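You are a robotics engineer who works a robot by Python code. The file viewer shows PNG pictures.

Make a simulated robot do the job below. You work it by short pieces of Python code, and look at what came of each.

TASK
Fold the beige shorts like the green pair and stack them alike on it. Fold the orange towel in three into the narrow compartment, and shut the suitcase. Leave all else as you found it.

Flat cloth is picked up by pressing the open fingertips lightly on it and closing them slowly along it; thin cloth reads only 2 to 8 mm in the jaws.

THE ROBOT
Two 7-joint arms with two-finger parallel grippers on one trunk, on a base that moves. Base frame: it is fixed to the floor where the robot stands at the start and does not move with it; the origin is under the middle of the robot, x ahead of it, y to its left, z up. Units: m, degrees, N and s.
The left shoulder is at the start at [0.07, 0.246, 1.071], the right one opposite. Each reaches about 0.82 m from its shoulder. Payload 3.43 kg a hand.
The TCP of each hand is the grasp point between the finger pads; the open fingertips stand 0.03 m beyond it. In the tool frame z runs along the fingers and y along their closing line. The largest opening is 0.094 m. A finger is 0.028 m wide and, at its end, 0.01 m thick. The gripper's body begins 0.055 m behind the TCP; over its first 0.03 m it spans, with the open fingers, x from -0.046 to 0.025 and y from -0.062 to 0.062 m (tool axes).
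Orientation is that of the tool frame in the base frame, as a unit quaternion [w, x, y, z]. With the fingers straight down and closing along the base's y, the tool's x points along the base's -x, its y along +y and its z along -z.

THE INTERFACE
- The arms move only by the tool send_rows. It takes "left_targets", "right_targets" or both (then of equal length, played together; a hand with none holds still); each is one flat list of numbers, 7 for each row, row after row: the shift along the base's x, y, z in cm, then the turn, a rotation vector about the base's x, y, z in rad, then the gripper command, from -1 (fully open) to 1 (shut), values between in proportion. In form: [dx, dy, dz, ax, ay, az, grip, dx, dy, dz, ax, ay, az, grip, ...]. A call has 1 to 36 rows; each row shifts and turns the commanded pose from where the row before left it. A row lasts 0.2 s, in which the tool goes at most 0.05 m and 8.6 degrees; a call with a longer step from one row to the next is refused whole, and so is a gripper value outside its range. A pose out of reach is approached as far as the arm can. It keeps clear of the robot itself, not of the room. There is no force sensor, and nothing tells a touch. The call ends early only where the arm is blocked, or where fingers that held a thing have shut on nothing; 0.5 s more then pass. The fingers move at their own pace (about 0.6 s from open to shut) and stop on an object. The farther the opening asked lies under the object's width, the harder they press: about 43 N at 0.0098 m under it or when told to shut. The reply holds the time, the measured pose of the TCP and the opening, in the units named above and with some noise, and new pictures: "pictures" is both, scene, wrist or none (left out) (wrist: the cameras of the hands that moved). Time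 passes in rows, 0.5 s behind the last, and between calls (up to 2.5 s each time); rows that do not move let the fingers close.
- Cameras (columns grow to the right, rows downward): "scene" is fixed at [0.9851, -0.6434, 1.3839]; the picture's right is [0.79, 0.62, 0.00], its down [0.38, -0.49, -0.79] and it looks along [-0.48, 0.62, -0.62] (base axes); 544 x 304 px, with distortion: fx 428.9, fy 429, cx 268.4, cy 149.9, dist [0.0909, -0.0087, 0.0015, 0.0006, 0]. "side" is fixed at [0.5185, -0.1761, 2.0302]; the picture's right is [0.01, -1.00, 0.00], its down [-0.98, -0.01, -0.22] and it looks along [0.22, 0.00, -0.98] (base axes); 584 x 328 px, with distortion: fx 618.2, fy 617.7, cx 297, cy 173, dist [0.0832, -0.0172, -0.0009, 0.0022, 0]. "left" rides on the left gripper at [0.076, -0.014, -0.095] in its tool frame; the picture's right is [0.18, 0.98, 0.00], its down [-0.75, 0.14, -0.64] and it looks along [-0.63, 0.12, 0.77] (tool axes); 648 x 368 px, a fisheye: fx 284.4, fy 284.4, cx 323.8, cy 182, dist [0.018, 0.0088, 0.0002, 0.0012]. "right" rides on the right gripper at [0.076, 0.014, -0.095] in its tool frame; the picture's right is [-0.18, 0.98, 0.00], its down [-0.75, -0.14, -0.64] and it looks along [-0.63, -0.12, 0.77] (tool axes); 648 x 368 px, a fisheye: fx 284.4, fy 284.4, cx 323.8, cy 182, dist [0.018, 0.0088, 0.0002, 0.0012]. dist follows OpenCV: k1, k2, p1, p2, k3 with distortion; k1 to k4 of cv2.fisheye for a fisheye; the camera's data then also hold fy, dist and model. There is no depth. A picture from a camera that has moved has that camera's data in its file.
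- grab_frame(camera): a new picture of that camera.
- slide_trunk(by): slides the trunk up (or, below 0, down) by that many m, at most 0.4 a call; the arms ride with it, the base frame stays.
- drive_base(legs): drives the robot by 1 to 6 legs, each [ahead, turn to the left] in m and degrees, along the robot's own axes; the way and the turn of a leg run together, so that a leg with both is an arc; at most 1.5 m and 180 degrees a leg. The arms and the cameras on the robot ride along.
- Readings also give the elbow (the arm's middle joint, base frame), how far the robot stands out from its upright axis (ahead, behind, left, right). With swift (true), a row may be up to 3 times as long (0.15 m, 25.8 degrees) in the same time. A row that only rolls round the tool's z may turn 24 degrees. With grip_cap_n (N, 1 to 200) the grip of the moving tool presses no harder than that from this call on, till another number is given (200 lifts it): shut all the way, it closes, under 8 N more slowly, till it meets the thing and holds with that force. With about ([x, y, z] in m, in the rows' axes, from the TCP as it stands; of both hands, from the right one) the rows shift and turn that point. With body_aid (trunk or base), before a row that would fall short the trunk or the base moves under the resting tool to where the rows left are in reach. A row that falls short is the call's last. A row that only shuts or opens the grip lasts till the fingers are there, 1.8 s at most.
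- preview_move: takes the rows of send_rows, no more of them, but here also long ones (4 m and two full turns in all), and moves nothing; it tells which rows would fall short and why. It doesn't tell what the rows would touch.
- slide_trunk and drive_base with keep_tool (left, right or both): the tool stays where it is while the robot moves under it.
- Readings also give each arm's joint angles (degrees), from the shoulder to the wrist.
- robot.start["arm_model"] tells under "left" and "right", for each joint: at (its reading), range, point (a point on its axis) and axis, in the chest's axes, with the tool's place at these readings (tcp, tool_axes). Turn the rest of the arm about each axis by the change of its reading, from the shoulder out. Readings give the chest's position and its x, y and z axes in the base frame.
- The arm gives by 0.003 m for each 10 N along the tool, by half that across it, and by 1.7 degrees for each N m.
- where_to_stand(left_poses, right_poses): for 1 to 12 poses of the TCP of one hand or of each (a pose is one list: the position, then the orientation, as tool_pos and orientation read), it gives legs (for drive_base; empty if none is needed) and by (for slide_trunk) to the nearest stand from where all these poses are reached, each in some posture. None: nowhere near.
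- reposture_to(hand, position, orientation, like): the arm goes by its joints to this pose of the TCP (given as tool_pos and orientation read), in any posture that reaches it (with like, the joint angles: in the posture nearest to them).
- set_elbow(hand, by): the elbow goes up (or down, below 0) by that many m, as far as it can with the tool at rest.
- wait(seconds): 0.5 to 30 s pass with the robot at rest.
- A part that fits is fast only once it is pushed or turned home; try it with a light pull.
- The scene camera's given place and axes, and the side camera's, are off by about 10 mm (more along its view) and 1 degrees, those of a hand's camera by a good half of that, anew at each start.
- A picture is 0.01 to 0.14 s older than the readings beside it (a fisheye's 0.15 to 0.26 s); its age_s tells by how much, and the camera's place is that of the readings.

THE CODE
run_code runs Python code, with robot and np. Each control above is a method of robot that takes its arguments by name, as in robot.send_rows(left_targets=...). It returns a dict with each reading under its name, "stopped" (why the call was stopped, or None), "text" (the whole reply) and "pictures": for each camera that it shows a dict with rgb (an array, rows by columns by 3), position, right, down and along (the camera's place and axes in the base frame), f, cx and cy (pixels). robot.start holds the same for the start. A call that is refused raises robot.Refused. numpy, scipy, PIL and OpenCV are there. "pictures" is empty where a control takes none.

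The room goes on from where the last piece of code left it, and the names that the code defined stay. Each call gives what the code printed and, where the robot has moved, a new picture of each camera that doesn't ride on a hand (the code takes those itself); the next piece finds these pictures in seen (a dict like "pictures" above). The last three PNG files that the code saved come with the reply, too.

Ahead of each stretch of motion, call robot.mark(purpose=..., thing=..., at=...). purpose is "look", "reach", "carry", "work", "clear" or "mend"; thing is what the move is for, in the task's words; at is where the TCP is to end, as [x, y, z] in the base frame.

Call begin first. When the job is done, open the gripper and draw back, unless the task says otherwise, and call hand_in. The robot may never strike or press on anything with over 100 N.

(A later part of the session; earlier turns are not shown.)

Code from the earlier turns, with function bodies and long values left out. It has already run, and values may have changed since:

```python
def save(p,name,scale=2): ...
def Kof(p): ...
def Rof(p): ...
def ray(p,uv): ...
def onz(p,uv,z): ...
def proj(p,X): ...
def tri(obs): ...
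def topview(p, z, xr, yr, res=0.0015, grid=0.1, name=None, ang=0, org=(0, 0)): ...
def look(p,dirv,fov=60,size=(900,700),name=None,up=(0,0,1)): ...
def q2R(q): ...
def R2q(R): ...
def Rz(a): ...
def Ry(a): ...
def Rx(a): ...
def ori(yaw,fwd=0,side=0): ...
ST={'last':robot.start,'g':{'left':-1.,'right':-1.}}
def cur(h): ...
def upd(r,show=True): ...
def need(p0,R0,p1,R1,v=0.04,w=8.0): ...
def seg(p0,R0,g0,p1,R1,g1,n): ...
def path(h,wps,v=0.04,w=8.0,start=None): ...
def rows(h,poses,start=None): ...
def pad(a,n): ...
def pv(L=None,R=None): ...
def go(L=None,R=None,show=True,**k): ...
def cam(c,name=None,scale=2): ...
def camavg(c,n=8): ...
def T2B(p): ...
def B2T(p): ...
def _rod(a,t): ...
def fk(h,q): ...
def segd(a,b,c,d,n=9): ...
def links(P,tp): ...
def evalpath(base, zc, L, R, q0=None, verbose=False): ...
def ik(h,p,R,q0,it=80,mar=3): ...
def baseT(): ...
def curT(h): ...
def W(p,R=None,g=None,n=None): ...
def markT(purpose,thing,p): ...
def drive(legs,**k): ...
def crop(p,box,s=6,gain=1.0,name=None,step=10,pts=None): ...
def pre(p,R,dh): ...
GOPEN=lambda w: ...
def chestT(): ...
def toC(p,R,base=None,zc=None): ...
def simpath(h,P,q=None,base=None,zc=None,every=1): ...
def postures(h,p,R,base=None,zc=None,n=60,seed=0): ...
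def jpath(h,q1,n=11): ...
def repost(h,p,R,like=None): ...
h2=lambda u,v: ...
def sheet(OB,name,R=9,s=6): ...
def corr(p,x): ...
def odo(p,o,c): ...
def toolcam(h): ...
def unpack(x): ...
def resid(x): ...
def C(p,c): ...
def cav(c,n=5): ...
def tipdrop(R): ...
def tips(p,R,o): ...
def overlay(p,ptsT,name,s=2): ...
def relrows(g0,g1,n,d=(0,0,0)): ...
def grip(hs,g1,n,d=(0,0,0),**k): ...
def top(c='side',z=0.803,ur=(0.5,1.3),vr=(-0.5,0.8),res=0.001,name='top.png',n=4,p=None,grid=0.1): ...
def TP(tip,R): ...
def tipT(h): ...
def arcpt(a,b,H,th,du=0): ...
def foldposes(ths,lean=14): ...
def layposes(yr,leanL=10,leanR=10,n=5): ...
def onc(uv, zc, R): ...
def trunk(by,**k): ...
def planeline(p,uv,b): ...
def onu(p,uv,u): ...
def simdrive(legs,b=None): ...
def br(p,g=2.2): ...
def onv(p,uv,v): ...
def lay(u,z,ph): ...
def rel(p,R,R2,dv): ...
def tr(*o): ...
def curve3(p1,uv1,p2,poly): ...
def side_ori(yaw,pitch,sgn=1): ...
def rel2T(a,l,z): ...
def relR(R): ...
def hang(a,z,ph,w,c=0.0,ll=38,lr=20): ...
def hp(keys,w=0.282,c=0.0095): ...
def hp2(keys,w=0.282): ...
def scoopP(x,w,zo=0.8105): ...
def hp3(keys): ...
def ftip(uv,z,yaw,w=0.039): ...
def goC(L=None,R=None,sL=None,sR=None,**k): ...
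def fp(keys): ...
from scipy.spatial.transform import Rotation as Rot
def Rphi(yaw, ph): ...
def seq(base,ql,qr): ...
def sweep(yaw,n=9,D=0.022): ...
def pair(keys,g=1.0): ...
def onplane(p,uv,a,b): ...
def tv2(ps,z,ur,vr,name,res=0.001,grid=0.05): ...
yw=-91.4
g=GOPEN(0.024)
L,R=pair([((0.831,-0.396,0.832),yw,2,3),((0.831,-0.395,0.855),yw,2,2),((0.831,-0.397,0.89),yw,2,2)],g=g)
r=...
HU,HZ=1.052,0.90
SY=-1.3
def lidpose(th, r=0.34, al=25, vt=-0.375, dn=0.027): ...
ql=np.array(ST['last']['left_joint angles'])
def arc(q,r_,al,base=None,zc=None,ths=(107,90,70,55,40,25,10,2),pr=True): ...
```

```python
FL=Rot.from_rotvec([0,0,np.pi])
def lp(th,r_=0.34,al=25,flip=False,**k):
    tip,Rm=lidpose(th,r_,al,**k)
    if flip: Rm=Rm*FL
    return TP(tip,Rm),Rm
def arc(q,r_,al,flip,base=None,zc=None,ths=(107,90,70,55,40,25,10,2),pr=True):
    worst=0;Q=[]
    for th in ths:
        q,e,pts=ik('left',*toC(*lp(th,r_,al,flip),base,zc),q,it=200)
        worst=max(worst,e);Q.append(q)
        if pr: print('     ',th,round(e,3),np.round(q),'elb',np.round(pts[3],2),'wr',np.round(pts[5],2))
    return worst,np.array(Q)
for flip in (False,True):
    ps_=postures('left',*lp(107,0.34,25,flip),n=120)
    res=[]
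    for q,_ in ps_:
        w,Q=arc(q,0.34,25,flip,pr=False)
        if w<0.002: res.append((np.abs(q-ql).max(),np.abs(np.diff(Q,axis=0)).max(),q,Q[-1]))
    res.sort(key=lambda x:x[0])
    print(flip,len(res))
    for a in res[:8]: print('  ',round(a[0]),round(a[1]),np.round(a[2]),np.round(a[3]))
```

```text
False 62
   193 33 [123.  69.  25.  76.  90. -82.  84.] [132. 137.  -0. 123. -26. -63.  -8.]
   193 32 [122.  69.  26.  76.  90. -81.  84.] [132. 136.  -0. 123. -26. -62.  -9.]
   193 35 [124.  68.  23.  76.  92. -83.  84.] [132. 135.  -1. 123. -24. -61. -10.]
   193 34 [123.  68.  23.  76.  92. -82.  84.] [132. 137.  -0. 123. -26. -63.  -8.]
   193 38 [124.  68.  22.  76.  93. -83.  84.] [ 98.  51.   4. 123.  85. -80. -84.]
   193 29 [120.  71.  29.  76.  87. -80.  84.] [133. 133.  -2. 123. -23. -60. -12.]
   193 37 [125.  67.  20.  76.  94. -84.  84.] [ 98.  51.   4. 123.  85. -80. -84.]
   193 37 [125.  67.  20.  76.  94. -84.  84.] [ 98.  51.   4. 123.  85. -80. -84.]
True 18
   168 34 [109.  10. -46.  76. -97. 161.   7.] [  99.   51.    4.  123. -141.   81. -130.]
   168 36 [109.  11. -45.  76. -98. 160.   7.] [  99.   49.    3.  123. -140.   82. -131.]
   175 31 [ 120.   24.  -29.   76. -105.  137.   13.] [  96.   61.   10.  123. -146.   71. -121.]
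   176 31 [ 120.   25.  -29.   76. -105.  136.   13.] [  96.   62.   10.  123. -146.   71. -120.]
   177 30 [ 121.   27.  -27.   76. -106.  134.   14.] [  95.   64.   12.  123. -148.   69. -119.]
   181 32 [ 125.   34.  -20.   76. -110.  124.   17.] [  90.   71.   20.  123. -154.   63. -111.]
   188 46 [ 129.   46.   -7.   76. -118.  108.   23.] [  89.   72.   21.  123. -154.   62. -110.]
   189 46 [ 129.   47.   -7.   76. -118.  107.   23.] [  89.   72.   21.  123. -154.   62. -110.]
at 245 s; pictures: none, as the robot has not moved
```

```python
from scipy.spatial.transform import Rotation as Rot
def chk(h,q0,q1,n=11):
    b=baseT(); zc=ST['last']['chest'][2] if 'chest' in ST['last'] else None
    for s in np.linspace(0,1,n):
        q=q0+(q1-q0)*s
        out=fk(h,q); 
        p,Rm,pts=out[0],out[1],out[2]
        Rm=Rm if isinstance(Rm,np.ndarray) else Rm.as_matrix()
        f=lambda x: Rz(b[2]).apply(x)+[b[0],b[1],1.245]
        body=[p+Rm@np.array(x) for x in [(0,0.055,0.03),(0,-0.055,0.03),(0.1,0,-0.095),(-0.046,0.062,-0.06),(-0.046,-0.062,-0.06),(0.025,0.062,-0.06),(0.025,-0.062,-0.06)]]
        B=np.array([f(x) for x in body])
        print(round(s,1),'tcp',np.round(f(p),2),'z',np.round(Rz(b[2]).apply(Rm[:,2]),2),'minv',round(B[:,1].min(),3),'maxu',round(B[:,0].max(),3),'minz',round(B[:,2].min(),3),'wr',np.round(f(pts[5]),2),'elb',np.round(f(pts[3]),2))
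print([type(x) for x in fk('left',ql)], [np.shape(x) for x in fk('left',ql)])
Rl1=Rz(-91.4)*Ry(-20)*ori(90)
p1=TP(np.array([0.97,-0.24,1.0]),Rl1)
q1,e,_=ik('left',*toC(p1,Rl1),ql,it=200); print(np.round(q1),e)
for vt in (-0.27,):
  for seed in ([100,75,60,76,72,-72,86],[120,70,30,76,87,-80,84],[80,78,82,76,64,-69,87]):
    q2,e,_=ik('left',*toC(*lp(107,0.34,25,False,vt=vt)),np.array(seed,float),it=200); print(np.round(q2),e)
    chk('left',q1,q2)
```

```text
[<class 'numpy.ndarray'>, <class 'numpy.ndarray'>, <class 'numpy.ndarray'>, <class 'numpy.ndarray'>] [(3,), (3, 3), (7, 3), (7, 3)]
[ 122.  112.   58.  127.   62.   92. -149.] 2.1218690652890028e-05
[102.  88.  58.  75.  65. -82.  98.] 0.00012359873154723584
0.0 tcp [ 0.97 -0.23  1.03] z [-0.01 -0.34 -0.94] minv -0.292 maxu 1.018 minz 0.983 wr [ 0.97 -0.16  1.21] elb [0.78 0.11 1.19]
0.1 tcp [ 1.03 -0.24  1.03] z [ 0.2  -0.42 -0.88] minv -0.297 maxu 1.082 minz 0.978 wr [ 0.99 -0.16  1.2 ] elb [0.79 0.11 1.19]
0.2 tcp [ 1.09 -0.24  1.04] z [ 0.39 -0.5  -0.78] minv -0.291 maxu 1.135 minz 0.983 wr [ 1.02 -0.15  1.19] elb [0.8 0.1 1.2]
0.3 tcp [ 1.14 -0.25  1.06] z [ 0.55 -0.56 -0.63] minv -0.278 maxu 1.192 minz 1.0 wr [ 1.04 -0.14  1.18] elb [0.81 0.1  1.21]
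0.4 tcp [ 1.18 -0.25  1.09] z [ 0.65 -0.61 -0.44] minv -0.273 maxu 1.236 minz 1.029 wr [ 1.06 -0.13  1.17] elb [0.82 0.09 1.22]
0.5 tcp [ 1.21 -0.25  1.11] z [ 0.7  -0.67 -0.25] minv -0.292 maxu 1.266 minz 1.055 wr [ 1.08 -0.12  1.16] elb [0.82 0.09 1.22]
0.6 tcp [ 1.23 -0.25  1.14] z [ 0.69 -0.72 -0.05] minv -0.304 maxu 1.283 minz 1.077 wr [ 1.09 -0.11  1.15] elb [0.83 0.08 1.23]
0.7 tcp [ 1.23 -0.25  1.17] z [ 0.62 -0.78  0.13] minv -0.308 maxu 1.288 minz 1.104 wr [ 1.11 -0.1   1.15] elb [0.84 0.08 1.23]
0.8 tcp [ 1.22 -0.25  1.19] z [ 0.49 -0.83  0.28] minv -0.303 maxu 1.282 minz 1.13 wr [ 1.13 -0.09  1.14] elb [0.85 0.07 1.23]
0.9 tcp [ 1.2  -0.25  1.2 ] z [ 0.31 -0.88  0.37] minv -0.29 maxu 1.263 minz 1.131 wr [ 1.14 -0.08  1.13] elb [0.86 0.06 1.24]
1.0 tcp [ 1.18 -0.25  1.21] z [ 0.1  -0.91  0.4 ] minv -0.274 maxu 1.236 minz 1.124 wr [ 1.16 -0.07  1.13] elb [0.86 0.05 1.24]
[133.  87.  24.  75.  69. -83.  98.] 0.00015479495169970427
0.0 tcp [ 0.97 -0.23  1.03] z [-0.01 -0.34 -0.94] minv -0.292 maxu 1.018 minz 0.983 wr [ 0.97 -0.16  1.21] elb [0.78 0.11 1.19]
0.1 tcp [ 1.03 -0.25  1.03] z [ 0.18 -0.44 -0.88] minv -0.306 maxu 1.079 minz 0.975 wr [ 0.99 -0.16  1.19] elb [0.79 0.11 1.19]
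0.2 tcp [ 1.08 -0.26  1.03] z [ 0.36 -0.53 -0.77] minv -0.307 maxu 1.129 minz 0.976 wr [ 1.02 -0.16  1.18] elb [0.8  0.1  1.19]
0.3 tcp [ 1.13 -0.27  1.05] z [ 0.5  -0.6  -0.62] minv -0.299 maxu 1.181 minz 0.989 wr [ 1.04 -0.16  1.17] elb [0.81 0.09 1.2 ]
0.4 tcp [ 1.17 -0.27  1.07] z [ 0.61 -0.65 -0.45] minv -0.299 maxu 1.226 minz 1.016 wr [ 1.06 -0.15  1.16] elb [0.82 0.09 1.2 ]
0.5 tcp [ 1.2  -0.27  1.1 ] z [ 0.67 -0.7  -0.25] minv -0.317 maxu 1.257 minz 1.039 wr [ 1.07 -0.14  1.14] elb [0.83 0.08 1.21]
0.6 tcp [ 1.22 -0.27  1.13] z [ 0.66 -0.75 -0.05] minv -0.327 maxu 1.276 minz 1.061 wr [ 1.09 -0.13  1.14] elb [0.84 0.08 1.22]
0.7 tcp [ 1.22 -0.27  1.15] z [ 0.6  -0.79  0.13] minv -0.326 maxu 1.283 minz 1.09 wr [ 1.11 -0.12  1.13] elb [0.85 0.07 1.22]
0.8 tcp [ 1.22 -0.26  1.18] z [ 0.48 -0.83  0.28] minv -0.315 maxu 1.279 minz 1.117 wr [ 1.13 -0.1   1.13] elb [0.85 0.06 1.23]
0.9 tcp [ 1.2  -0.26  1.2 ] z [ 0.31 -0.87  0.38] minv -0.296 maxu 1.261 minz 1.122 wr [ 1.14 -0.09  1.13] elb [0.86 0.06 1.24]
1.0 tcp [ 1.18 -0.25  1.21] z [ 0.1  -0.91  0.4 ] minv -0.274 maxu 1.236 minz 1.124 wr [ 1.16 -0.07  1.13] elb [0.87 0.05 1.25]
[ 79.  89.  81.  75.  64. -81.  99.] 4.0550487709787205e-05
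0.0 tcp [ 0.97 -0.23  1.03] z [-0.01 -0.34 -0.94] minv -0.292 maxu 1.018 minz 0.983 wr [ 0.97 -0.16  1.21] elb [0.78 0.11 1.19]
0.1 tcp [ 1.04 -0.23  1.03] z [ 0.21 -0.41 -0.89] minv -0.292 maxu 1.084 minz 0.98 wr [ 1.   -0.15  1.2 ] elb [0.79 0.11 1.2 ]
0.2 tcp [ 1.1  -0.24  1.05] z [ 0.41 -0.48 -0.78] minv -0.282 maxu 1.137 minz 0.987 wr [ 1.02 -0.15  1.19] elb [0.8  0.11 1.21]
0.3 tcp [ 1.15 -0.24  1.07] z [ 0.57 -0.53 -0.63] minv -0.267 maxu 1.197 minz 1.006 wr [ 1.04 -0.14  1.19] elb [0.8  0.1  1.22]
0.4 tcp [ 1.19 -0.24  1.09] z [ 0.67 -0.59 -0.44] minv -0.262 maxu 1.241 minz 1.038 wr [ 1.06 -0.13  1.18] elb [0.81 0.1  1.22]
0.5 tcp [ 1.22 -0.24  1.13] z [ 0.72 -0.65 -0.25] minv -0.281 maxu 1.27 minz 1.066 wr [ 1.08 -0.12  1.17] elb [0.82 0.09 1.23]
0.6 tcp [ 1.23 -0.24  1.16] z [ 0.7  -0.71 -0.05] minv -0.296 maxu 1.286 minz 1.088 wr [ 1.1  -0.11  1.17] elb [0.83 0.08 1.23]
0.7 tcp [ 1.23 -0.25  1.18] z [ 0.62 -0.77  0.13] minv -0.303 maxu 1.29 minz 1.114 wr [ 1.11 -0.1   1.16] elb [0.84 0.08 1.24]
0.8 tcp [ 1.22 -0.25  1.2 ] z [ 0.48 -0.83  0.27] minv -0.301 maxu 1.283 minz 1.137 wr [ 1.13 -0.09  1.15] elb [0.85 0.07 1.24]
0.9 tcp [ 1.2  -0.25  1.21] z [ 0.31 -0.88  0.37] minv -0.29 maxu 1.263 minz 1.137 wr [ 1.14 -0.08  1.14] elb [0.86 0.06 1.24]
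1.0 tcp [ 1.18 -0.25  1.21] z [ 0.1  -0.91  0.4 ] minv -0.274 maxu 1.236 minz 1.124 wr [ 1.16 -0.07  1.13] elb [0.86 0.05 1.23]
at 245 s; pictures: none, as the robot has not moved
```

```python
def chk(h,q0,q1,n=11):
    b=baseT()
    for s in np.linspace(0,1,n):
        q=q0+(q1-q0)*s
        p,Rm,pts,_=fk(h,q)
        f=lambda x: Rz(b[2]).apply(x)+[b[0],b[1],1.245]
        body=[p+Rm@np.array(x) for x in [(0,0.055,0.03),(0,-0.055,0.03),(0.1,0,-0.095),(-0.046,0.062,-0.06),(-0.046,-0.062,-0.06),(0.025,0.062,-0.06),(0.025,-0.062,-0.06)]]
        B=np.array([f(x) for x in body])
        lidc=np.maximum(B[:,1]+0.345,(1.05+(B[:,2]-0.9)*0.3)-B[:,0]).min()
        print(round(s,1),'tcp',np.round(f(p),2),'z',np.round(Rz(b[2]).apply(Rm[:,2]),2),'lid',round(lidc,3),'maxu',round(B[:,0].max(),3),'minz',round(B[:,2].min(),3),'wr',np.round(f(pts[5]),2),'elb',np.round(f(pts[3]),2))
Rl1=Rphi(-91.4,0)
p1=TP(np.array([0.94,-0.385,0.97]),Rl1)
q1,e,_=ik('left',*toC(p1,Rl1),ql,it=200); print(np.round(q1),e)
p2,R2=lp(107,0.34,25,False,vt=-0.27)
for du,dz in ((-0.10,-0.03),):
  for seed in ([100,85,60,96,65,-72,86],[80,78,82,96,64,-69,87]):
    q2,e,_=ik('left',*toC(p2+[du,0,dz],R2),np.array(seed,float),it=200); print(np.round(q2),e)
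    chk('left',q1,q2)
```

```text
[ 116.   60.   51.  114.   72.   83. -114.] 4.4041235434036796e-05
[ 99. 105.  60. 101.  58. -72.  85.] 0.0002736862734951719
0.0 tcp [ 0.94 -0.38  1.  ] z [ 0. -0. -1.] lid 0.111 maxu 0.987 minz 0.971 wr [ 0.94 -0.38  1.19] elb [ 0.92 -0.07  1.3 ]
0.1 tcp [ 0.98 -0.41  1.  ] z [ 0.08 -0.23 -0.97] lid 0.07 maxu 1.033 minz 0.958 wr [ 0.96 -0.36  1.18] elb [ 0.91 -0.05  1.29]
0.2 tcp [ 1.01 -0.42  1.01] z [ 0.17 -0.44 -0.88] lid 0.032 maxu 1.074 minz 0.957 wr [ 0.98 -0.34  1.18] elb [ 0.91 -0.03  1.28]
0.3 tcp [ 1.05 -0.43  1.03] z [ 0.26 -0.62 -0.74] lid -0.003 maxu 1.108 minz 0.971 wr [ 1.   -0.31  1.17] elb [ 0.9  -0.01  1.27]
0.4 tcp [ 1.08 -0.43  1.05] z [ 0.33 -0.75 -0.57] lid -0.033 maxu 1.133 minz 0.998 wr [ 1.02 -0.29  1.16] elb [0.89 0.01 1.26]
0.5 tcp [ 1.1  -0.42  1.08] z [ 0.38 -0.85 -0.37] lid -0.053 maxu 1.161 minz 1.031 wr [ 1.03 -0.26  1.15] elb [0.88 0.03 1.25]
0.6 tcp [ 1.12 -0.39  1.1 ] z [ 0.4  -0.9  -0.17] lid -0.057 maxu 1.179 minz 1.051 wr [ 1.04 -0.22  1.14] elb [0.87 0.05 1.24]
0.7 tcp [ 1.12 -0.36  1.13] z [ 0.38 -0.92  0.02] lid -0.024 maxu 1.185 minz 1.075 wr [ 1.05 -0.19  1.13] elb [0.85 0.06 1.23]
0.8 tcp [ 1.12 -0.33  1.15] z [ 0.32 -0.93  0.19] lid 0.009 maxu 1.179 minz 1.094 wr [ 1.06 -0.15  1.12] elb [0.84 0.08 1.23]
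0.9 tcp [ 1.1  -0.29  1.17] z [ 0.23 -0.92  0.32] lid 0.04 maxu 1.161 minz 1.095 wr [ 1.06 -0.11  1.11] elb [0.82 0.09 1.22]
1.0 tcp [ 1.08 -0.25  1.18] z [ 0.1  -0.91  0.4 ] lid 0.071 maxu 1.136 minz 1.094 wr [ 1.06 -0.07  1.1 ] elb [0.8  0.11 1.22]
[ 76. 103.  78. 101.  66. -76.  83.] 3.077720464009765e-05
0.0 tcp [ 0.94 -0.38  1.  ] z [ 0. -0. -1.] lid 0.111 maxu 0.987 minz 0.971 wr [ 0.94 -0.38  1.19] elb [ 0.92 -0.07  1.3 ]
0.1 tcp [ 0.97 -0.41  1.  ] z [ 0.06 -0.24 -0.97] lid 0.074 maxu 1.026 minz 0.952 wr [ 0.96 -0.37  1.18] elb [ 0.92 -0.05  1.28]
0.2 tcp [ 1.   -0.43  1.  ] z [ 0.13 -0.46 -0.88] lid 0.039 maxu 1.063 minz 0.948 wr [ 0.98 -0.35  1.17] elb [ 0.91 -0.03  1.27]
0.3 tcp [ 1.03 -0.44  1.01] z [ 0.2  -0.64 -0.74] lid 0.008 maxu 1.095 minz 0.958 wr [ 0.99 -0.32  1.15] elb [ 0.9  -0.01  1.26]
0.4 tcp [ 1.06 -0.44  1.03] z [ 0.28 -0.77 -0.57] lid -0.021 maxu 1.119 minz 0.983 wr [ 1.01 -0.29  1.14] elb [0.9  0.   1.25]
0.5 tcp [ 1.09 -0.43  1.06] z [ 0.34 -0.86 -0.37] lid -0.045 maxu 1.146 minz 1.014 wr [ 1.02 -0.26  1.13] elb [0.88 0.02 1.24]
0.6 tcp [ 1.11 -0.4   1.08] z [ 0.37 -0.91 -0.17] lid -0.058 maxu 1.167 minz 1.033 wr [ 1.03 -0.23  1.12] elb [0.87 0.04 1.24]
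0.7 tcp [ 1.11 -0.37  1.11] z [ 0.37 -0.93  0.02] lid -0.031 maxu 1.177 minz 1.059 wr [ 1.04 -0.19  1.11] elb [0.86 0.06 1.23]
0.8 tcp [ 1.11 -0.33  1.14] z [ 0.33 -0.93  0.19] lid 0.005 maxu 1.174 minz 1.077 wr [ 1.05 -0.15  1.1 ] elb [0.84 0.07 1.24]
0.9 tcp [ 1.1  -0.29  1.16] z [ 0.23 -0.92  0.32] lid 0.039 maxu 1.159 minz 1.086 wr [ 1.05 -0.11  1.1 ] elb [0.83 0.09 1.24]
1.0 tcp [ 1.08 -0.25  1.18] z [ 0.1  -0.91  0.4 ] lid 0.071 maxu 1.136 minz 1.094 wr [ 1.06 -0.07  1.1 ] elb [0.81 0.1  1.25]
at 245 s; pictures: none, as the robot has not moved
```

```python
Rl1=Rphi(-91.4,10)
p1=TP(np.array([0.93,-0.27,0.975]),Rl1)
q1,e,_=ik('left',*toC(p1,Rl1),ql,it=200); print(np.round(q1),e)
for du,dz in ((-0.10,-0.03),):
  for seed in ([95,100,60,96,62,-72,86],):
    q2,e,_=ik('left',*toC(p2+[du,0,dz],R2),np.array(seed,float),it=200); print(np.round(q2),e)
    chk('left',q1,q2)
pl0,Rl_=curT('left'); pr0,Rr_=curT('right')
gl=GOPEN(0.08)
L=path('left',[W(pl0+[0,0,0.045],Rl_,GOPEN(0.024),2),W(pl0+[-0.005,0.03,0.075],Rl_,GOPEN(0.04),1),W(p1,Rl1,gl,3)])
Rr1=Ry(-15)*Rphi(-91.4,0)
R=path('right',[W(pr0+[0,0,0.045],Rr_,GOPEN(0.024),2),W(pr0+[-0.01,-0.04,0.08],Rr_,GOPEN(0.04),2),W(np.array([0.64,-0.58,1.01]),Rr_,-1,4),W(np.array([0.52,-0.74,1.01]),Rr1,-1,5)])
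r=pv(L,R); print(r['text'][:300]); simpath('right',R,every=2)
```

```text
[ 124.  101.   48.  132.   55.   93. -133.] 7.1328643637152096e-06
[ 96. 105.  62. 101.  59. -73.  85.] 9.45820029990653e-06
0.0 tcp [ 0.93 -0.26  1.01] z [-0.   -0.17 -0.98] lid 0.128 maxu 0.978 minz 0.967 wr [ 0.93 -0.23  1.19] elb [0.83 0.09 1.21]
0.1 tcp [ 0.97 -0.28  1.01] z [ 0.14 -0.33 -0.93] lid 0.079 maxu 1.026 minz 0.958 wr [ 0.95 -0.22  1.18] elb [0.82 0.09 1.21]
0.2 tcp [ 1.02 -0.3   1.01] z [ 0.28 -0.47 -0.84] lid 0.034 maxu 1.068 minz 0.958 wr [ 0.96 -0.21  1.17] elb [0.82 0.09 1.21]
0.3 tcp [ 1.05 -0.31  1.03] z [ 0.4 -0.6 -0.7] lid -0.005 maxu 1.1 minz 0.97 wr [ 0.98 -0.2   1.16] elb [0.82 0.09 1.21]
0.4 tcp [ 1.08 -0.32  1.05] z [ 0.48 -0.7  -0.53] lid 0.005 maxu 1.137 minz 0.995 wr [ 0.99 -0.18  1.15] elb [0.82 0.09 1.21]
0.5 tcp [ 1.11 -0.32  1.08] z [ 0.53 -0.78 -0.35] lid 0.009 maxu 1.163 minz 1.025 wr [ 1.01 -0.17  1.14] elb [0.81 0.1  1.22]
0.6 tcp [ 1.12 -0.31  1.1 ] z [ 0.53 -0.83 -0.16] lid 0.011 maxu 1.178 minz 1.043 wr [ 1.02 -0.15  1.13] elb [0.81 0.1  1.22]
0.7 tcp [ 1.12 -0.3   1.13] z [ 0.48 -0.87  0.03] lid 0.026 maxu 1.182 minz 1.067 wr [ 1.03 -0.13  1.12] elb [0.81 0.1  1.22]
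0.8 tcp [ 1.11 -0.28  1.15] z [ 0.39 -0.9   0.19] lid 0.051 maxu 1.176 minz 1.093 wr [ 1.04 -0.11  1.11] elb [0.81 0.1  1.22]
0.9 tcp [ 1.1  -0.27  1.17] z [ 0.26 -0.91  0.32] lid 0.063 maxu 1.159 minz 1.095 wr [ 1.05 -0.09  1.11] elb [0.8  0.1  1.22]
1.0 tcp [ 1.08 -0.25  1.18] z [ 0.1  -0.91  0.4 ] lid 0.071 maxu 1.136 minz 1.094 wr [ 1.06 -0.07  1.1 ] elb [0.8  0.11 1.23]
rows 13 every row is in reach
every row is in reach
0 0.0 [ 94.  -4.  70. 104. -68. -84.  91.] elb [ 0.36 -0.2   0.01]
2 0.0 [ 99.   1.  73. 109. -63. -87.  90.] elb [ 0.36 -0.22  0.03]
4 0.0 [101.  13.  73. 116. -61. -88.  85.] elb [ 0.35 -0.28  0.05]
6 0.0 [102.  29.  71. 122. -63. -90.  77.] elb [ 0.33 -0.36  0.05]
8 0.0 [102.  47.  70. 129. -68. -89.  67.] elb [ 0.29 -0.44  0.04]
10 0.0 [101.  69.  70. 135. -74. -86.  51.] elb [ 0.2  -0.51  0.01]
12 0.0 [100.  88.  70. 135. -75. -80.  29.] elb [ 0.11 -0.53 -0.  ]
at 245 s; pictures: scene, side
```

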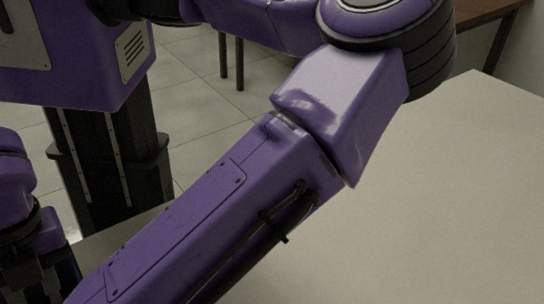

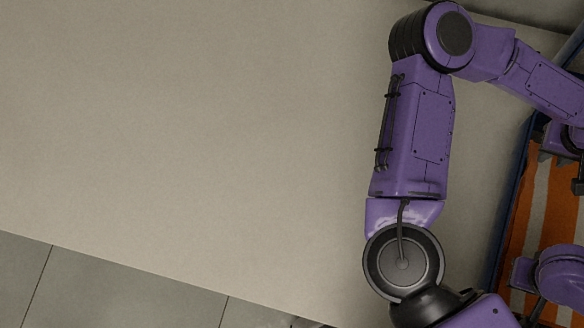

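```python
Rl1=Rphi(-91.4,18)
p1=TP(np.array([0.95,-0.20,0.98]),Rl1)
q1,e,_=ik('left',*toC(p1,Rl1),ql,it=200); print(np.round(q1),e)
q2,e,_=ik('left',*toC(p2+[-0.09,0.01,-0.02],R2),np.array([95,100,60,96,62,-72,86.]),it=200); print(np.round(q2),e)
chk('left',q1,q2)
L=path('left',[W(pl0+[0,0,0.045],Rl_,GOPEN(0.024),2),W(pl0+[0,0.03,0.08],Rl_,GOPEN(0.035),2),W(p1,Rl1,gl,6)])
r=pv(L,R); print(r['text'][:300])
```

```text
[ 117.  121.   60.  131.   58.   95. -155.] 0.0001544021541355021
[ 96. 105.  63.  99.  58. -74.  88.] 2.3194074521591814e-05
0.0 tcp [ 0.95 -0.19  1.01] z [-0.01 -0.31 -0.95] lid 0.113 maxu 0.998 minz 0.964 wr [ 0.95 -0.13  1.19] elb [0.74 0.13 1.17]
0.1 tcp [ 1.   -0.2   1.01] z [ 0.2  -0.38 -0.9 ] lid 0.088 maxu 1.051 minz 0.96 wr [ 0.97 -0.13  1.18] elb [0.75 0.13 1.18]
0.2 tcp [ 1.05 -0.21  1.02] z [ 0.39 -0.45 -0.81] lid 0.091 maxu 1.094 minz 0.964 wr [ 0.98 -0.12  1.17] elb [0.75 0.13 1.19]
0.3 tcp [ 1.09 -0.21  1.04] z [ 0.54 -0.52 -0.67] lid 0.098 maxu 1.14 minz 0.978 wr [ 0.99 -0.11  1.17] elb [0.76 0.13 1.19]
0.4 tcp [ 1.12 -0.22  1.06] z [ 0.64 -0.59 -0.49] lid 0.107 maxu 1.177 minz 1.005 wr [ 1.   -0.11  1.16] elb [0.76 0.12 1.2 ]
0.5 tcp [ 1.14 -0.23  1.09] z [ 0.68 -0.66 -0.3 ] lid 0.083 maxu 1.199 minz 1.036 wr [ 1.01 -0.1   1.15] elb [0.77 0.12 1.21]
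0.6 tcp [ 1.15 -0.23  1.12] z [ 0.67 -0.73 -0.11] lid 0.063 maxu 1.21 minz 1.054 wr [ 1.03 -0.09  1.14] elb [0.78 0.12 1.21]
0.7 tcp [ 1.15 -0.24  1.15] z [ 0.6  -0.8   0.07] lid 0.052 maxu 1.21 minz 1.078 wr [ 1.04 -0.09  1.13] elb [0.78 0.12 1.22]
0.8 tcp [ 1.14 -0.24  1.17] z [ 0.48 -0.85  0.22] lid 0.052 maxu 1.199 minz 1.104 wr [ 1.05 -0.08  1.12] elb [0.79 0.11 1.22]
0.9 tcp [ 1.11 -0.24  1.18] z [ 0.31 -0.89  0.34] lid 0.068 maxu 1.176 minz 1.11 wr [ 1.06 -0.07  1.12] elb [0.79 0.11 1.22]
1.0 tcp [ 1.09 -0.24  1.19] z [ 0.1  -0.91  0.4 ] lid 0.081 maxu 1.146 minz 1.104 wr [ 1.07 -0.06  1.11] elb [0.8  0.11 1.23]
rows 13 every row is in reach
every row is in reach
at 245 s; pictures: scene, side
```

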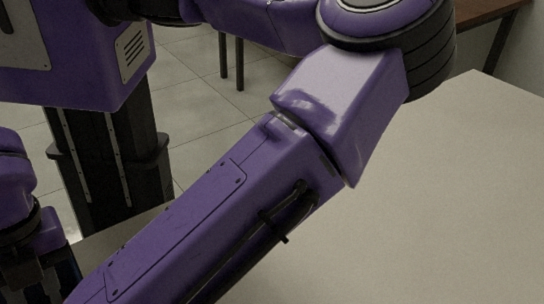

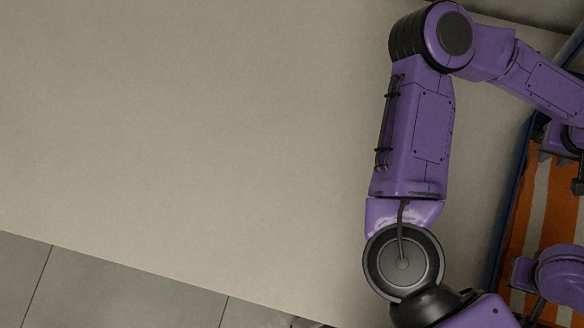

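```python
markT('clear','orange towel',p1)
r=go(L,R[:10] if False else R)
pl_=cav('left',3); save(pl_,'l.png'); pr_=cav('right',3); save(pr_,'r.png')
ps=cav('side',4); crop(ps,(480,0,584,328),3,1.8,'c.png')
```

```text
t 248.7 stopped None base [0.3337, -0.372, -58.5] chest z 1.2484
  left [0.8637, -0.4402, 1.0093] [-0.022, 0.148, 0.977, -0.154] open 0.0806 J [119.8, 122.6, 57.5, 131.4, 55.0, 96.9, -155.8] elb [0.746, -0.078, 1.167]
  right [0.3022, -0.8522, 1.0094] [0.13, 0.146, 0.981, -0.015] open 0.0939 J [100.9, 87.8, 67.9, 134.5, -76.2, -78.9, 28.0] elb [-0.064, -0.745, 1.245]
  err left [-0.0002 -0.001   0.0008] 0.3
  err right [ 0.0004  0.0004 -0.0006] 0.2
at 249 s; pictures: scene, side, l.png, r.png, c.png
```

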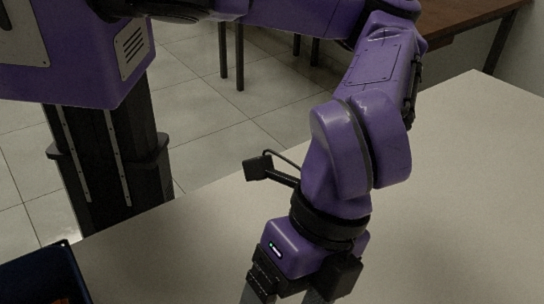

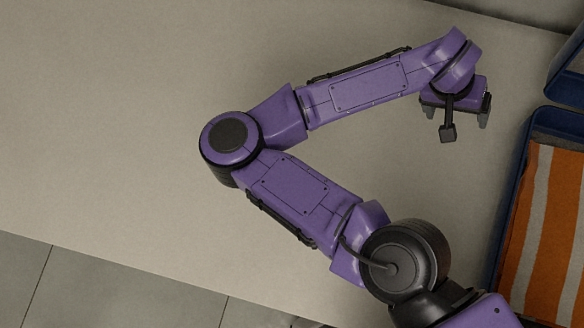

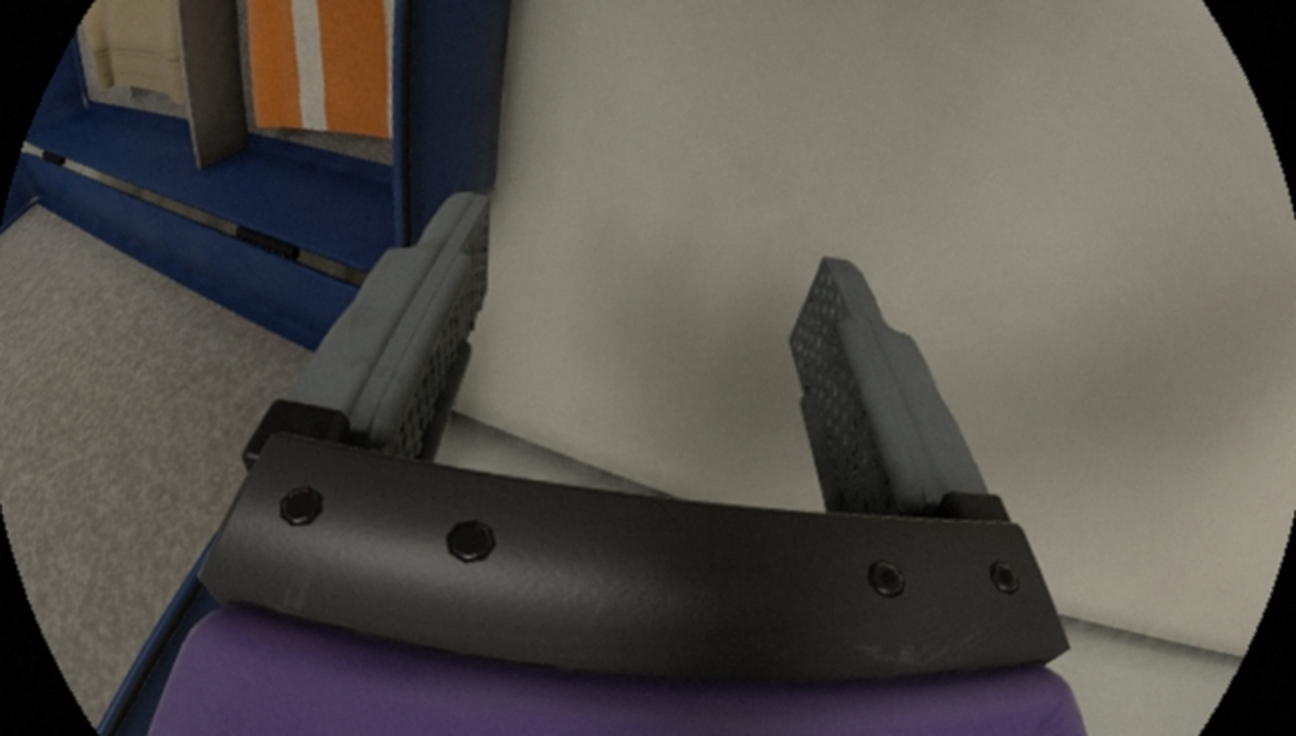

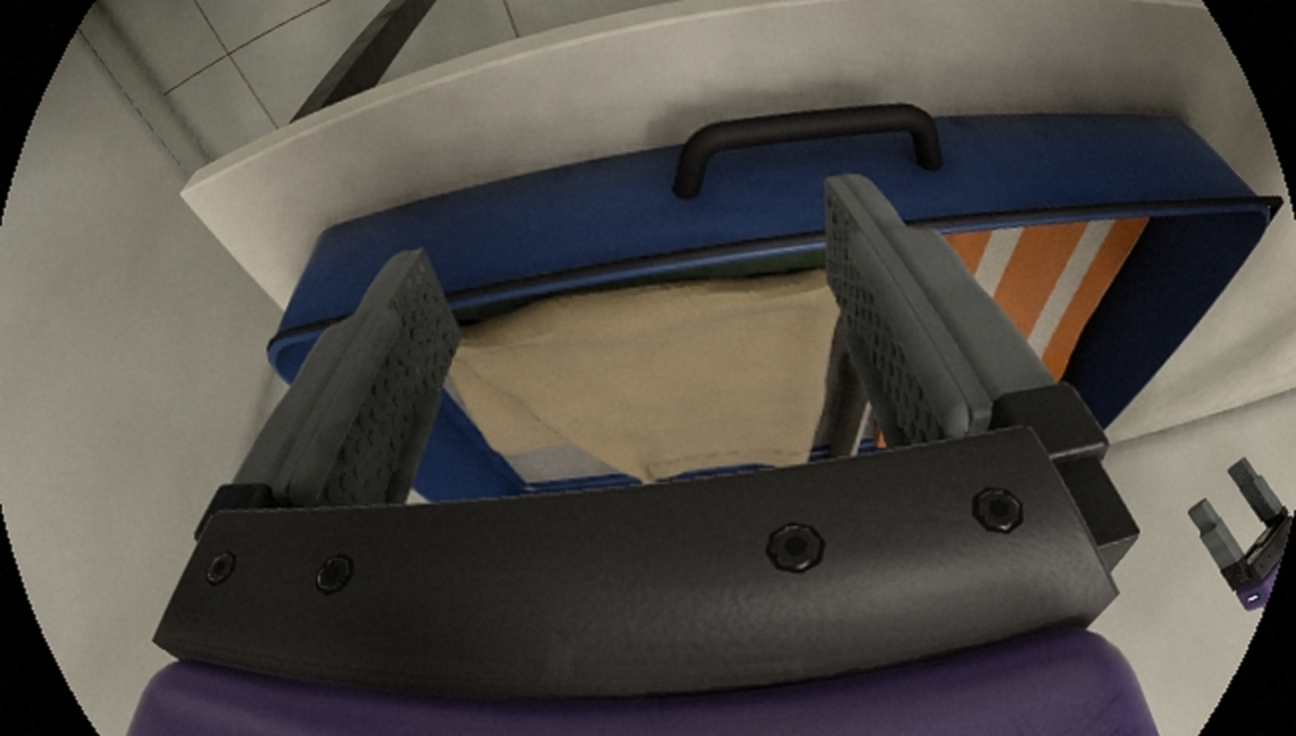

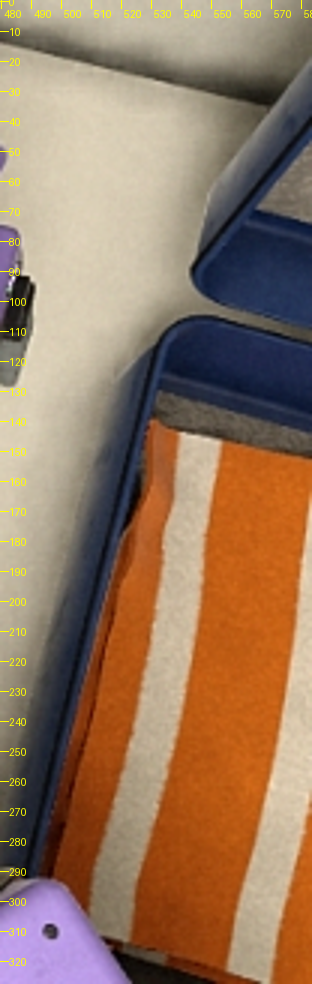

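```python
qa=np.array(ST['last']['left_joint angles'])
chk('left',qa,q2,n=6)
markT('reach','suitcase lid',lp(107)[0])
r=repost('left',p2+[-0.09,0.01,-0.02],R2,like=[float(x) for x in q2])
pl_=cav('left',4); save(pl_,'l.png')
```

```text
0.0 tcp [ 0.95 -0.19  1.01] z [-0.01 -0.31 -0.95] lid 0.113 maxu 0.995 minz 0.961 wr [ 0.95 -0.13  1.19] elb [0.74 0.13 1.16]
0.2 tcp [ 1.05 -0.2   1.02] z [ 0.39 -0.44 -0.81] lid 0.093 maxu 1.092 minz 0.96 wr [ 0.98 -0.12  1.17] elb [0.75 0.13 1.18]
0.4 tcp [ 1.12 -0.22  1.06] z [ 0.64 -0.58 -0.5 ] lid 0.108 maxu 1.175 minz 1.001 wr [ 1.   -0.11  1.15] elb [0.76 0.13 1.2 ]
0.6 tcp [ 1.15 -0.23  1.12] z [ 0.68 -0.73 -0.12] lid 0.066 maxu 1.209 minz 1.051 wr [ 1.02 -0.09  1.14] elb [0.77 0.12 1.21]
0.8 tcp [ 1.14 -0.24  1.17] z [ 0.48 -0.85  0.22] lid 0.053 maxu 1.199 minz 1.103 wr [ 1.05 -0.08  1.12] elb [0.79 0.11 1.22]
1.0 tcp [ 1.09 -0.24  1.19] z [ 0.1  -0.91  0.4 ] lid 0.081 maxu 1.146 minz 1.104 wr [ 1.07 -0.06  1.11] elb [0.8  0.11 1.23]
Traceback (most recent call last):
  File "code123", line 4, in <module>
    r=repost('left',p2+[-0.09,0.01,-0.02],R2,like=[float(x) for x in q2])
  File "code19", line 5, in repost
    r=robot.reposture_to(**kw); upd(r);
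Refused: it found no way there; nothing moved
at 249 s; pictures: scene, side
```

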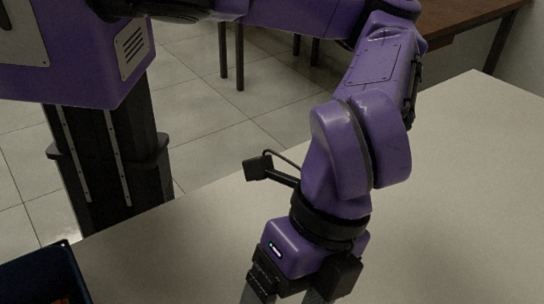

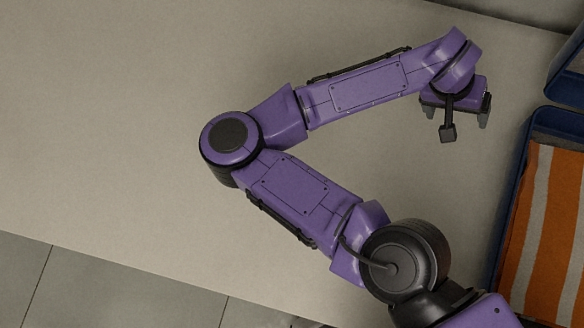

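```python
for tgt,Rt in ((p2+[-0.09,0.01,-0.02],R2),(p2,R2),lp(107,0.34,25,True,vt=-0.27)):
    L=path('left',[W(tgt,Rt,gl)])
    r=pv(L,None); print(r['text'][:700]); print()
simpath('left',path('left',[W(p2,R2,gl)]),every=2)
```

```text
rows 18 every row is in reach
every row is in reach

rows 18 left hand would fall short: row 16, 17, 18 (row 16: joint 1, 5 at its end (1 is at the shoulder); short by 0.013 m and 6.0 degrees; another posture of the arm reaches the last pose; with body_aid the robot looks for a place from which the rows are in reach)
left hand would fall short: row 16, 17, 18 (row 16: joint 1, 5 at its end (1 is at the shoulder); short by 0.013 m and 6.0 degrees; another posture of the arm reaches the last pose; with body_aid the robot looks for a place from which the rows are in reach)

rows 14 left hand would fall short: row 5, 6, 7, 8, 9, 10, 11, 12, 13, 14 (row 5: joint 7 at its end (1 is at the shoulder); short by 0.014 m and 5.0 degrees; another posture of the arm reaches the last pose; with body_aid the robot looks for a place from which the rows are in reach)
left hand would fall short: row 5, 6, 7, 8, 9, 10, 11, 12, 13, 14 (row 5: joint 7 at its end (1 is at the shoulder); short by 0.014 m and 5.0 degrees; another posture of the arm reaches the last pose; with body_aid the robot looks for a place from which the rows are in reach)

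0 0.0 [ 123.  120.   57.  125.   62.   99. -156.] elb [-0.02  0.51 -0.08]
2 0.0 [ 130.  116.   54.  113.   75.  102. -156.] elb [ 0.    0.52 -0.08]
4 0.0 [ 136.  112.   49.  102.   88.  103. -155.] elb [ 0.02  0.52 -0.07]
6 0.0 [ 141.  107.   42.   92.  101.  104. -153.] elb [ 0.04  0.53 -0.07]
8 0.0 [ 147.  103.   33.   83.  117.  103. -150.] elb [ 0.06  0.53 -0.06]
10 0.0 [ 154.   99.   21.   76.  134.  101. -147.] elb [ 0.08  0.53 -0.04]
12 0.0 [ 167.   94.    0.   72.  154.   98. -144.] elb [ 0.09  0.54 -0.03]
14 0.005 [ 167.  100.    6.   73.  161.   89. -129.] elb [ 0.09  0.53 -0.05]
16 0.013 [ 167.  110.   17.   78.  161.   75. -110.] elb [ 0.08  0.52 -0.1 ]
17 0.018 [ 167.  115.   21.   81.  161.   66. -100.] elb [ 0.07  0.51 -0.11]
at 249 s; pictures: scene, side
```

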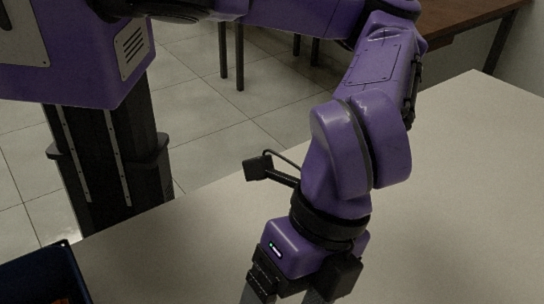

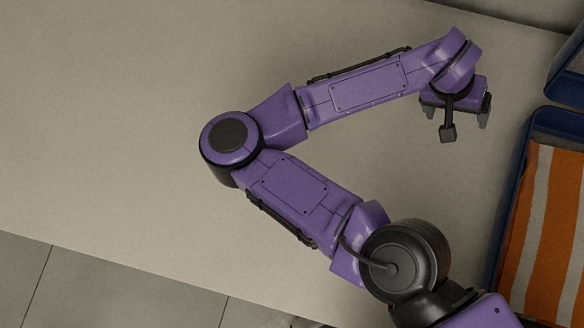

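```python
cands=[]
for off in ([-0.14,0.05,-0.04],[-0.18,0.08,-0.06],[-0.20,0.12,-0.08]):
    q2,e,_=ik('left',*toC(p2+off,R2),np.array([96,105,63,99,58,-74,88.]),it=200); print(off,np.round(q2),e)
    chk('left',qa,q2,n=6); cands.append((p2+off,q2))
print(robot.reposture_to.__doc__)
```

```text
[-0.14, 0.05, -0.04] [ 93. 115.  62. 106.  56. -78.  88.] 1.6166182870416795e-05
0.0 tcp [ 0.95 -0.19  1.01] z [-0.01 -0.31 -0.95] lid 0.113 maxu 0.995 minz 0.961 wr [ 0.95 -0.13  1.19] elb [0.74 0.13 1.16]
0.2 tcp [ 1.04 -0.2   1.01] z [ 0.39 -0.45 -0.81] lid 0.097 maxu 1.083 minz 0.955 wr [ 0.97 -0.11  1.16] elb [0.74 0.13 1.18]
0.4 tcp [ 1.11 -0.21  1.05] z [ 0.64 -0.59 -0.49] lid 0.121 maxu 1.158 minz 0.991 wr [ 0.98 -0.09  1.14] elb [0.74 0.13 1.19]
0.6 tcp [ 1.13 -0.21  1.1 ] z [ 0.68 -0.73 -0.11] lid 0.084 maxu 1.181 minz 1.036 wr [ 1.   -0.07  1.12] elb [0.74 0.13 1.2 ]
0.8 tcp [ 1.1  -0.21  1.15] z [ 0.48 -0.85  0.23] lid 0.082 maxu 1.16 minz 1.082 wr [ 1.01 -0.05  1.1 ] elb [0.75 0.13 1.21]
1.0 tcp [ 1.04 -0.2   1.16] z [ 0.1  -0.91  0.4 ] lid 0.121 maxu 1.096 minz 1.079 wr [ 1.02 -0.02  1.08] elb [0.75 0.13 1.23]
[-0.18, 0.08, -0.06] [ 91. 123.  59. 110.  55. -84.  89.] 4.3227019858861325e-05
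0.0 tcp [ 0.95 -0.19  1.01] z [-0.01 -0.31 -0.95] lid 0.113 maxu 0.995 minz 0.961 wr [ 0.95 -0.13  1.19] elb [0.74 0.13 1.16]
0.2 tcp [ 1.04 -0.2   1.01] z [ 0.39 -0.45 -0.8 ] lid 0.1 maxu 1.078 minz 0.95 wr [ 0.96 -0.11  1.16] elb [0.73 0.13 1.18]
0.4 tcp [ 1.09 -0.2   1.04] z [ 0.65 -0.59 -0.48] lid 0.129 maxu 1.146 minz 0.982 wr [ 0.97 -0.09  1.13] elb [0.73 0.14 1.19]
0.6 tcp [ 1.11 -0.2   1.09] z [ 0.68 -0.72 -0.1 ] lid 0.098 maxu 1.161 minz 1.022 wr [ 0.98 -0.06  1.11] elb [0.72 0.14 1.2 ]
0.8 tcp [ 1.07 -0.19  1.13] z [ 0.48 -0.84  0.23] lid 0.105 maxu 1.131 minz 1.065 wr [ 0.98 -0.03  1.08] elb [0.72 0.14 1.21]
1.0 tcp [ 1.   -0.17  1.14] z [ 0.1  -0.91  0.4 ] lid 0.151 maxu 1.056 minz 1.059 wr [0.98 0.01 1.06] elb [0.72 0.14 1.23]
[-0.2, 0.12, -0.08] [ 90. 127.  56. 108.  55. -93.  92.] 0.00013913253499973346
0.0 tcp [ 0.95 -0.19  1.01] z [-0.01 -0.31 -0.95] lid 0.113 maxu 0.995 minz 0.961 wr [ 0.95 -0.13  1.19] elb [0.74 0.13 1.16]
0.2 tcp [ 1.04 -0.19  1.  ] z [ 0.4  -0.45 -0.79] lid 0.105 maxu 1.079 minz 0.945 wr [ 0.96 -0.11  1.15] elb [0.73 0.13 1.17]
0.4 tcp [ 1.09 -0.18  1.03] z [ 0.67 -0.58 -0.46] lid 0.135 maxu 1.148 minz 0.974 wr [ 0.97 -0.07  1.12] elb [0.72 0.14 1.19]
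0.6 tcp [ 1.1  -0.17  1.08] z [ 0.7  -0.71 -0.07] lid 0.121 maxu 1.159 minz 1.01 wr [ 0.97 -0.04  1.09] elb [0.71 0.14 1.2 ]
0.8 tcp [ 1.06 -0.15  1.11] z [ 0.5  -0.83  0.26] lid 0.137 maxu 1.121 minz 1.05 wr [0.97 0.   1.06] elb [0.7  0.15 1.21]
1.0 tcp [ 0.98 -0.13  1.12] z [ 0.1  -0.91  0.4 ] lid 0.191 maxu 1.036 minz 1.04 wr [0.96 0.05 1.05] elb [0.69 0.15 1.23]
None
at 249 s; pictures: none, as the robot has not moved
```

```python
markT('reach','suitcase lid',lp(107)[0])
for tgt,q2 in cands:
    try:
        r=repost('left',tgt,R2,like=[float(x) for x in q2]); print('ok',tgt); break
    except robot.Refused as e:
        print('refused',tgt,e)
pl_=cav('left',4); save(pl_,'l.png')
```

```text
refused [ 1.036  -0.1956  1.1651] it found no way there; nothing moved
refused [ 0.996  -0.1656  1.1451] it found no way there; nothing moved
refused [ 0.976  -0.1256  1.1251] it found no way there; nothing moved
at 249 s; pictures: scene, side, l.png
```

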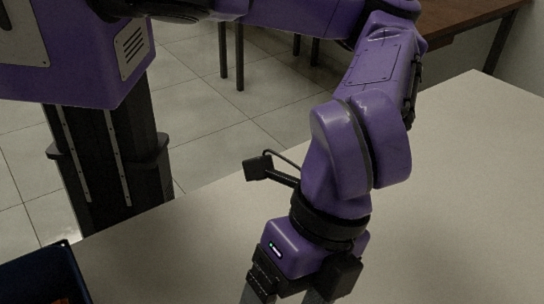

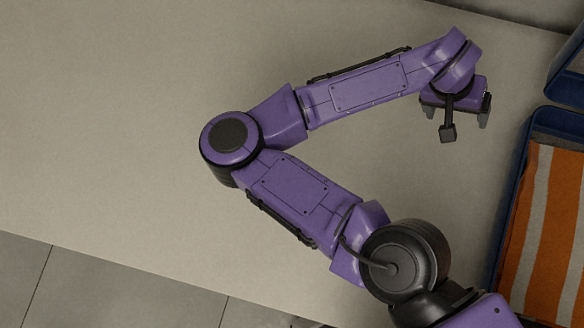

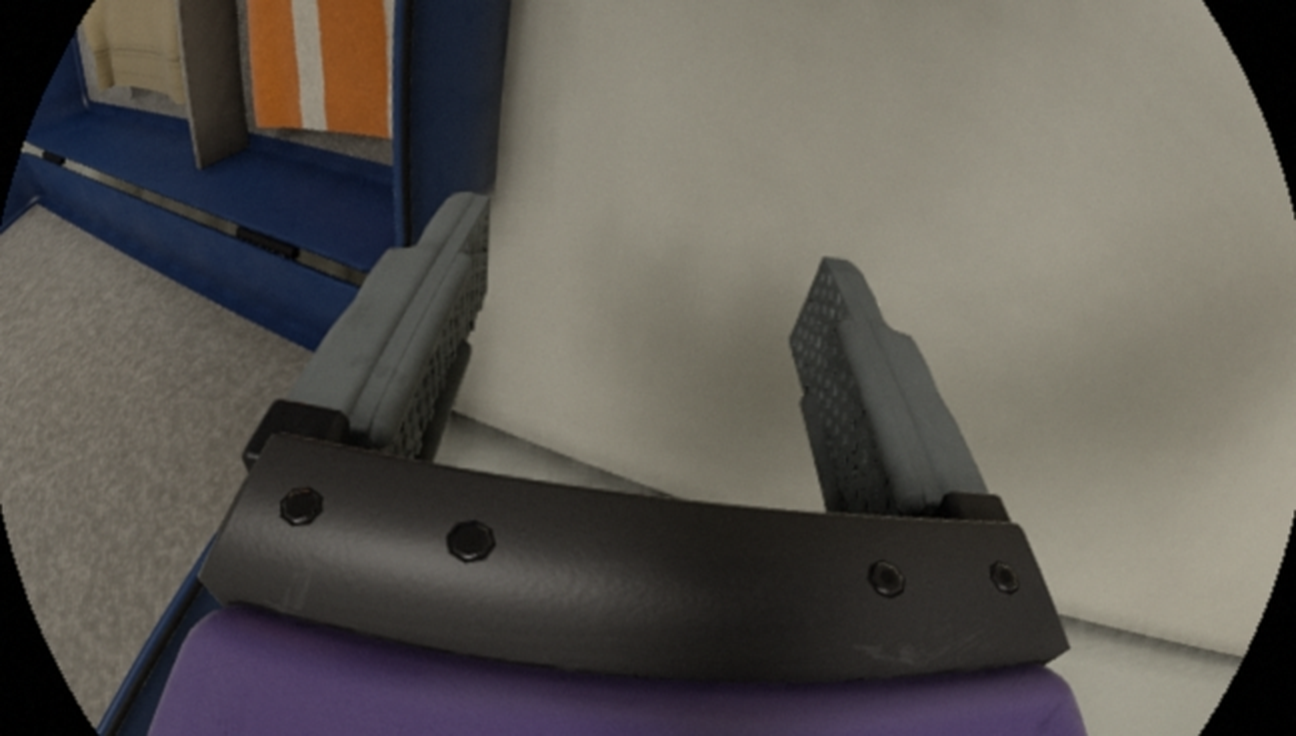

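```python
def jposes(h,q0,q1,n,ease=None):
    b=baseT(); zc=1.2484; out=[]
    for s in np.linspace(0,1,n+1)[1:]:
        p,Rm,_,_=fk(h,q0+(q1-q0)*s)
        out.append((Rz(b[2]).apply(p)+[b[0],b[1],zc],Rz(b[2])*Rot.from_matrix(Rm)))
    return out
q2,e,_=ik('left',*toC(p2+[-0.07,0.0,-0.015],R2),np.array([96,105,63,99,58,-74,88.]),it=200)
JP=jposes('left',qa,q2,200)
print('turn',sum(np.degrees((a[1].inv()*b[1]).magnitude()) for a,b in zip(JP[:-1],JP[1:])))
for n in (22,24):
    JP=jposes('left',qa,q2,n)
    print(n,max(np.degrees((a[1].inv()*b[1]).magnitude()) for a,b in zip(JP[:-1],JP[1:])))
L=path('left',[W(p,R_,gl) for p,R_ in JP]+[W(p2,R2,gl)],w=8.5)
print(len(L))
if len(L)<=36:
    r=pv(L,None); print(r['text'][:700]); simpath('left',L,every=2)
```

```text
turn 200.37423757434732
22 9.917965433747113
24 9.105313057034099
33
rows 33 every row is in reach
every row is in reach
0 0.0 [ 122.  123.   56.  130.   54.   95. -152.] elb [-0.04  0.5  -0.08]
2 0.0 [ 125.  124.   54.  129.   52.   91. -143.] elb [-0.04  0.5  -0.09]
4 0.0 [ 128.  124.   51.  127.   49.   87. -135.] elb [-0.03  0.5  -0.1 ]
6 0.0 [ 132.  126.   49.  126.   47.   83. -127.] elb [-0.03  0.49 -0.11]
8 0.0 [ 136.  127.   47.  124.   45.   79. -119.] elb [-0.02  0.49 -0.13]
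10 0.0 [ 140.  129.   44.  123.   44.   75. -113.] elb [-0.02  0.48 -0.14]
12 0.0 [ 144.  131.   43.  121.   42.   72. -106.] elb [-0.01  0.48 -0.15]
14 0.0 [151. 135.  40. 119.  41.  67. -98.] elb [-0.    0.47 -0.18]
16 0.0 [159. 141.  39. 116.  42.  61. -91.] elb [ 0.02  0.44 -0.21]
18 0.0 [164. 144.  38. 113.  49.  54. -84.] elb [ 0.03  0.43 -0.22]
20 0.0 [166. 144.  38. 110.  63.  45. -79.] elb [ 0.04  0.43 -0.22]
22 0.0 [167. 143.  37. 106.  82.  40. -80.] elb [ 0.04  0.43 -0.22]
24 0.0 [167. 141.  37. 103. 105.  39. -86.] elb [ 0.04  0.44 -0.21]
26 0.0 [167. 139.  36. 100. 123.  45. -91.] elb [ 0.05  0.45 -0.21]
28 0.0 [167. 137.  34.  97. 133.  55. -92.] elb [ 0.05  0.46 -0.2 ]
30 0.0 [167. 135.  33.  94. 138.  68. -89.] elb [ 0.05  0.46 -0.19]
32 0.018 [ 167.  115.   21.   81.  161.   66. -100.] elb [ 0.07  0.51 -0.11]
at 249 s; pictures: scene, side
```

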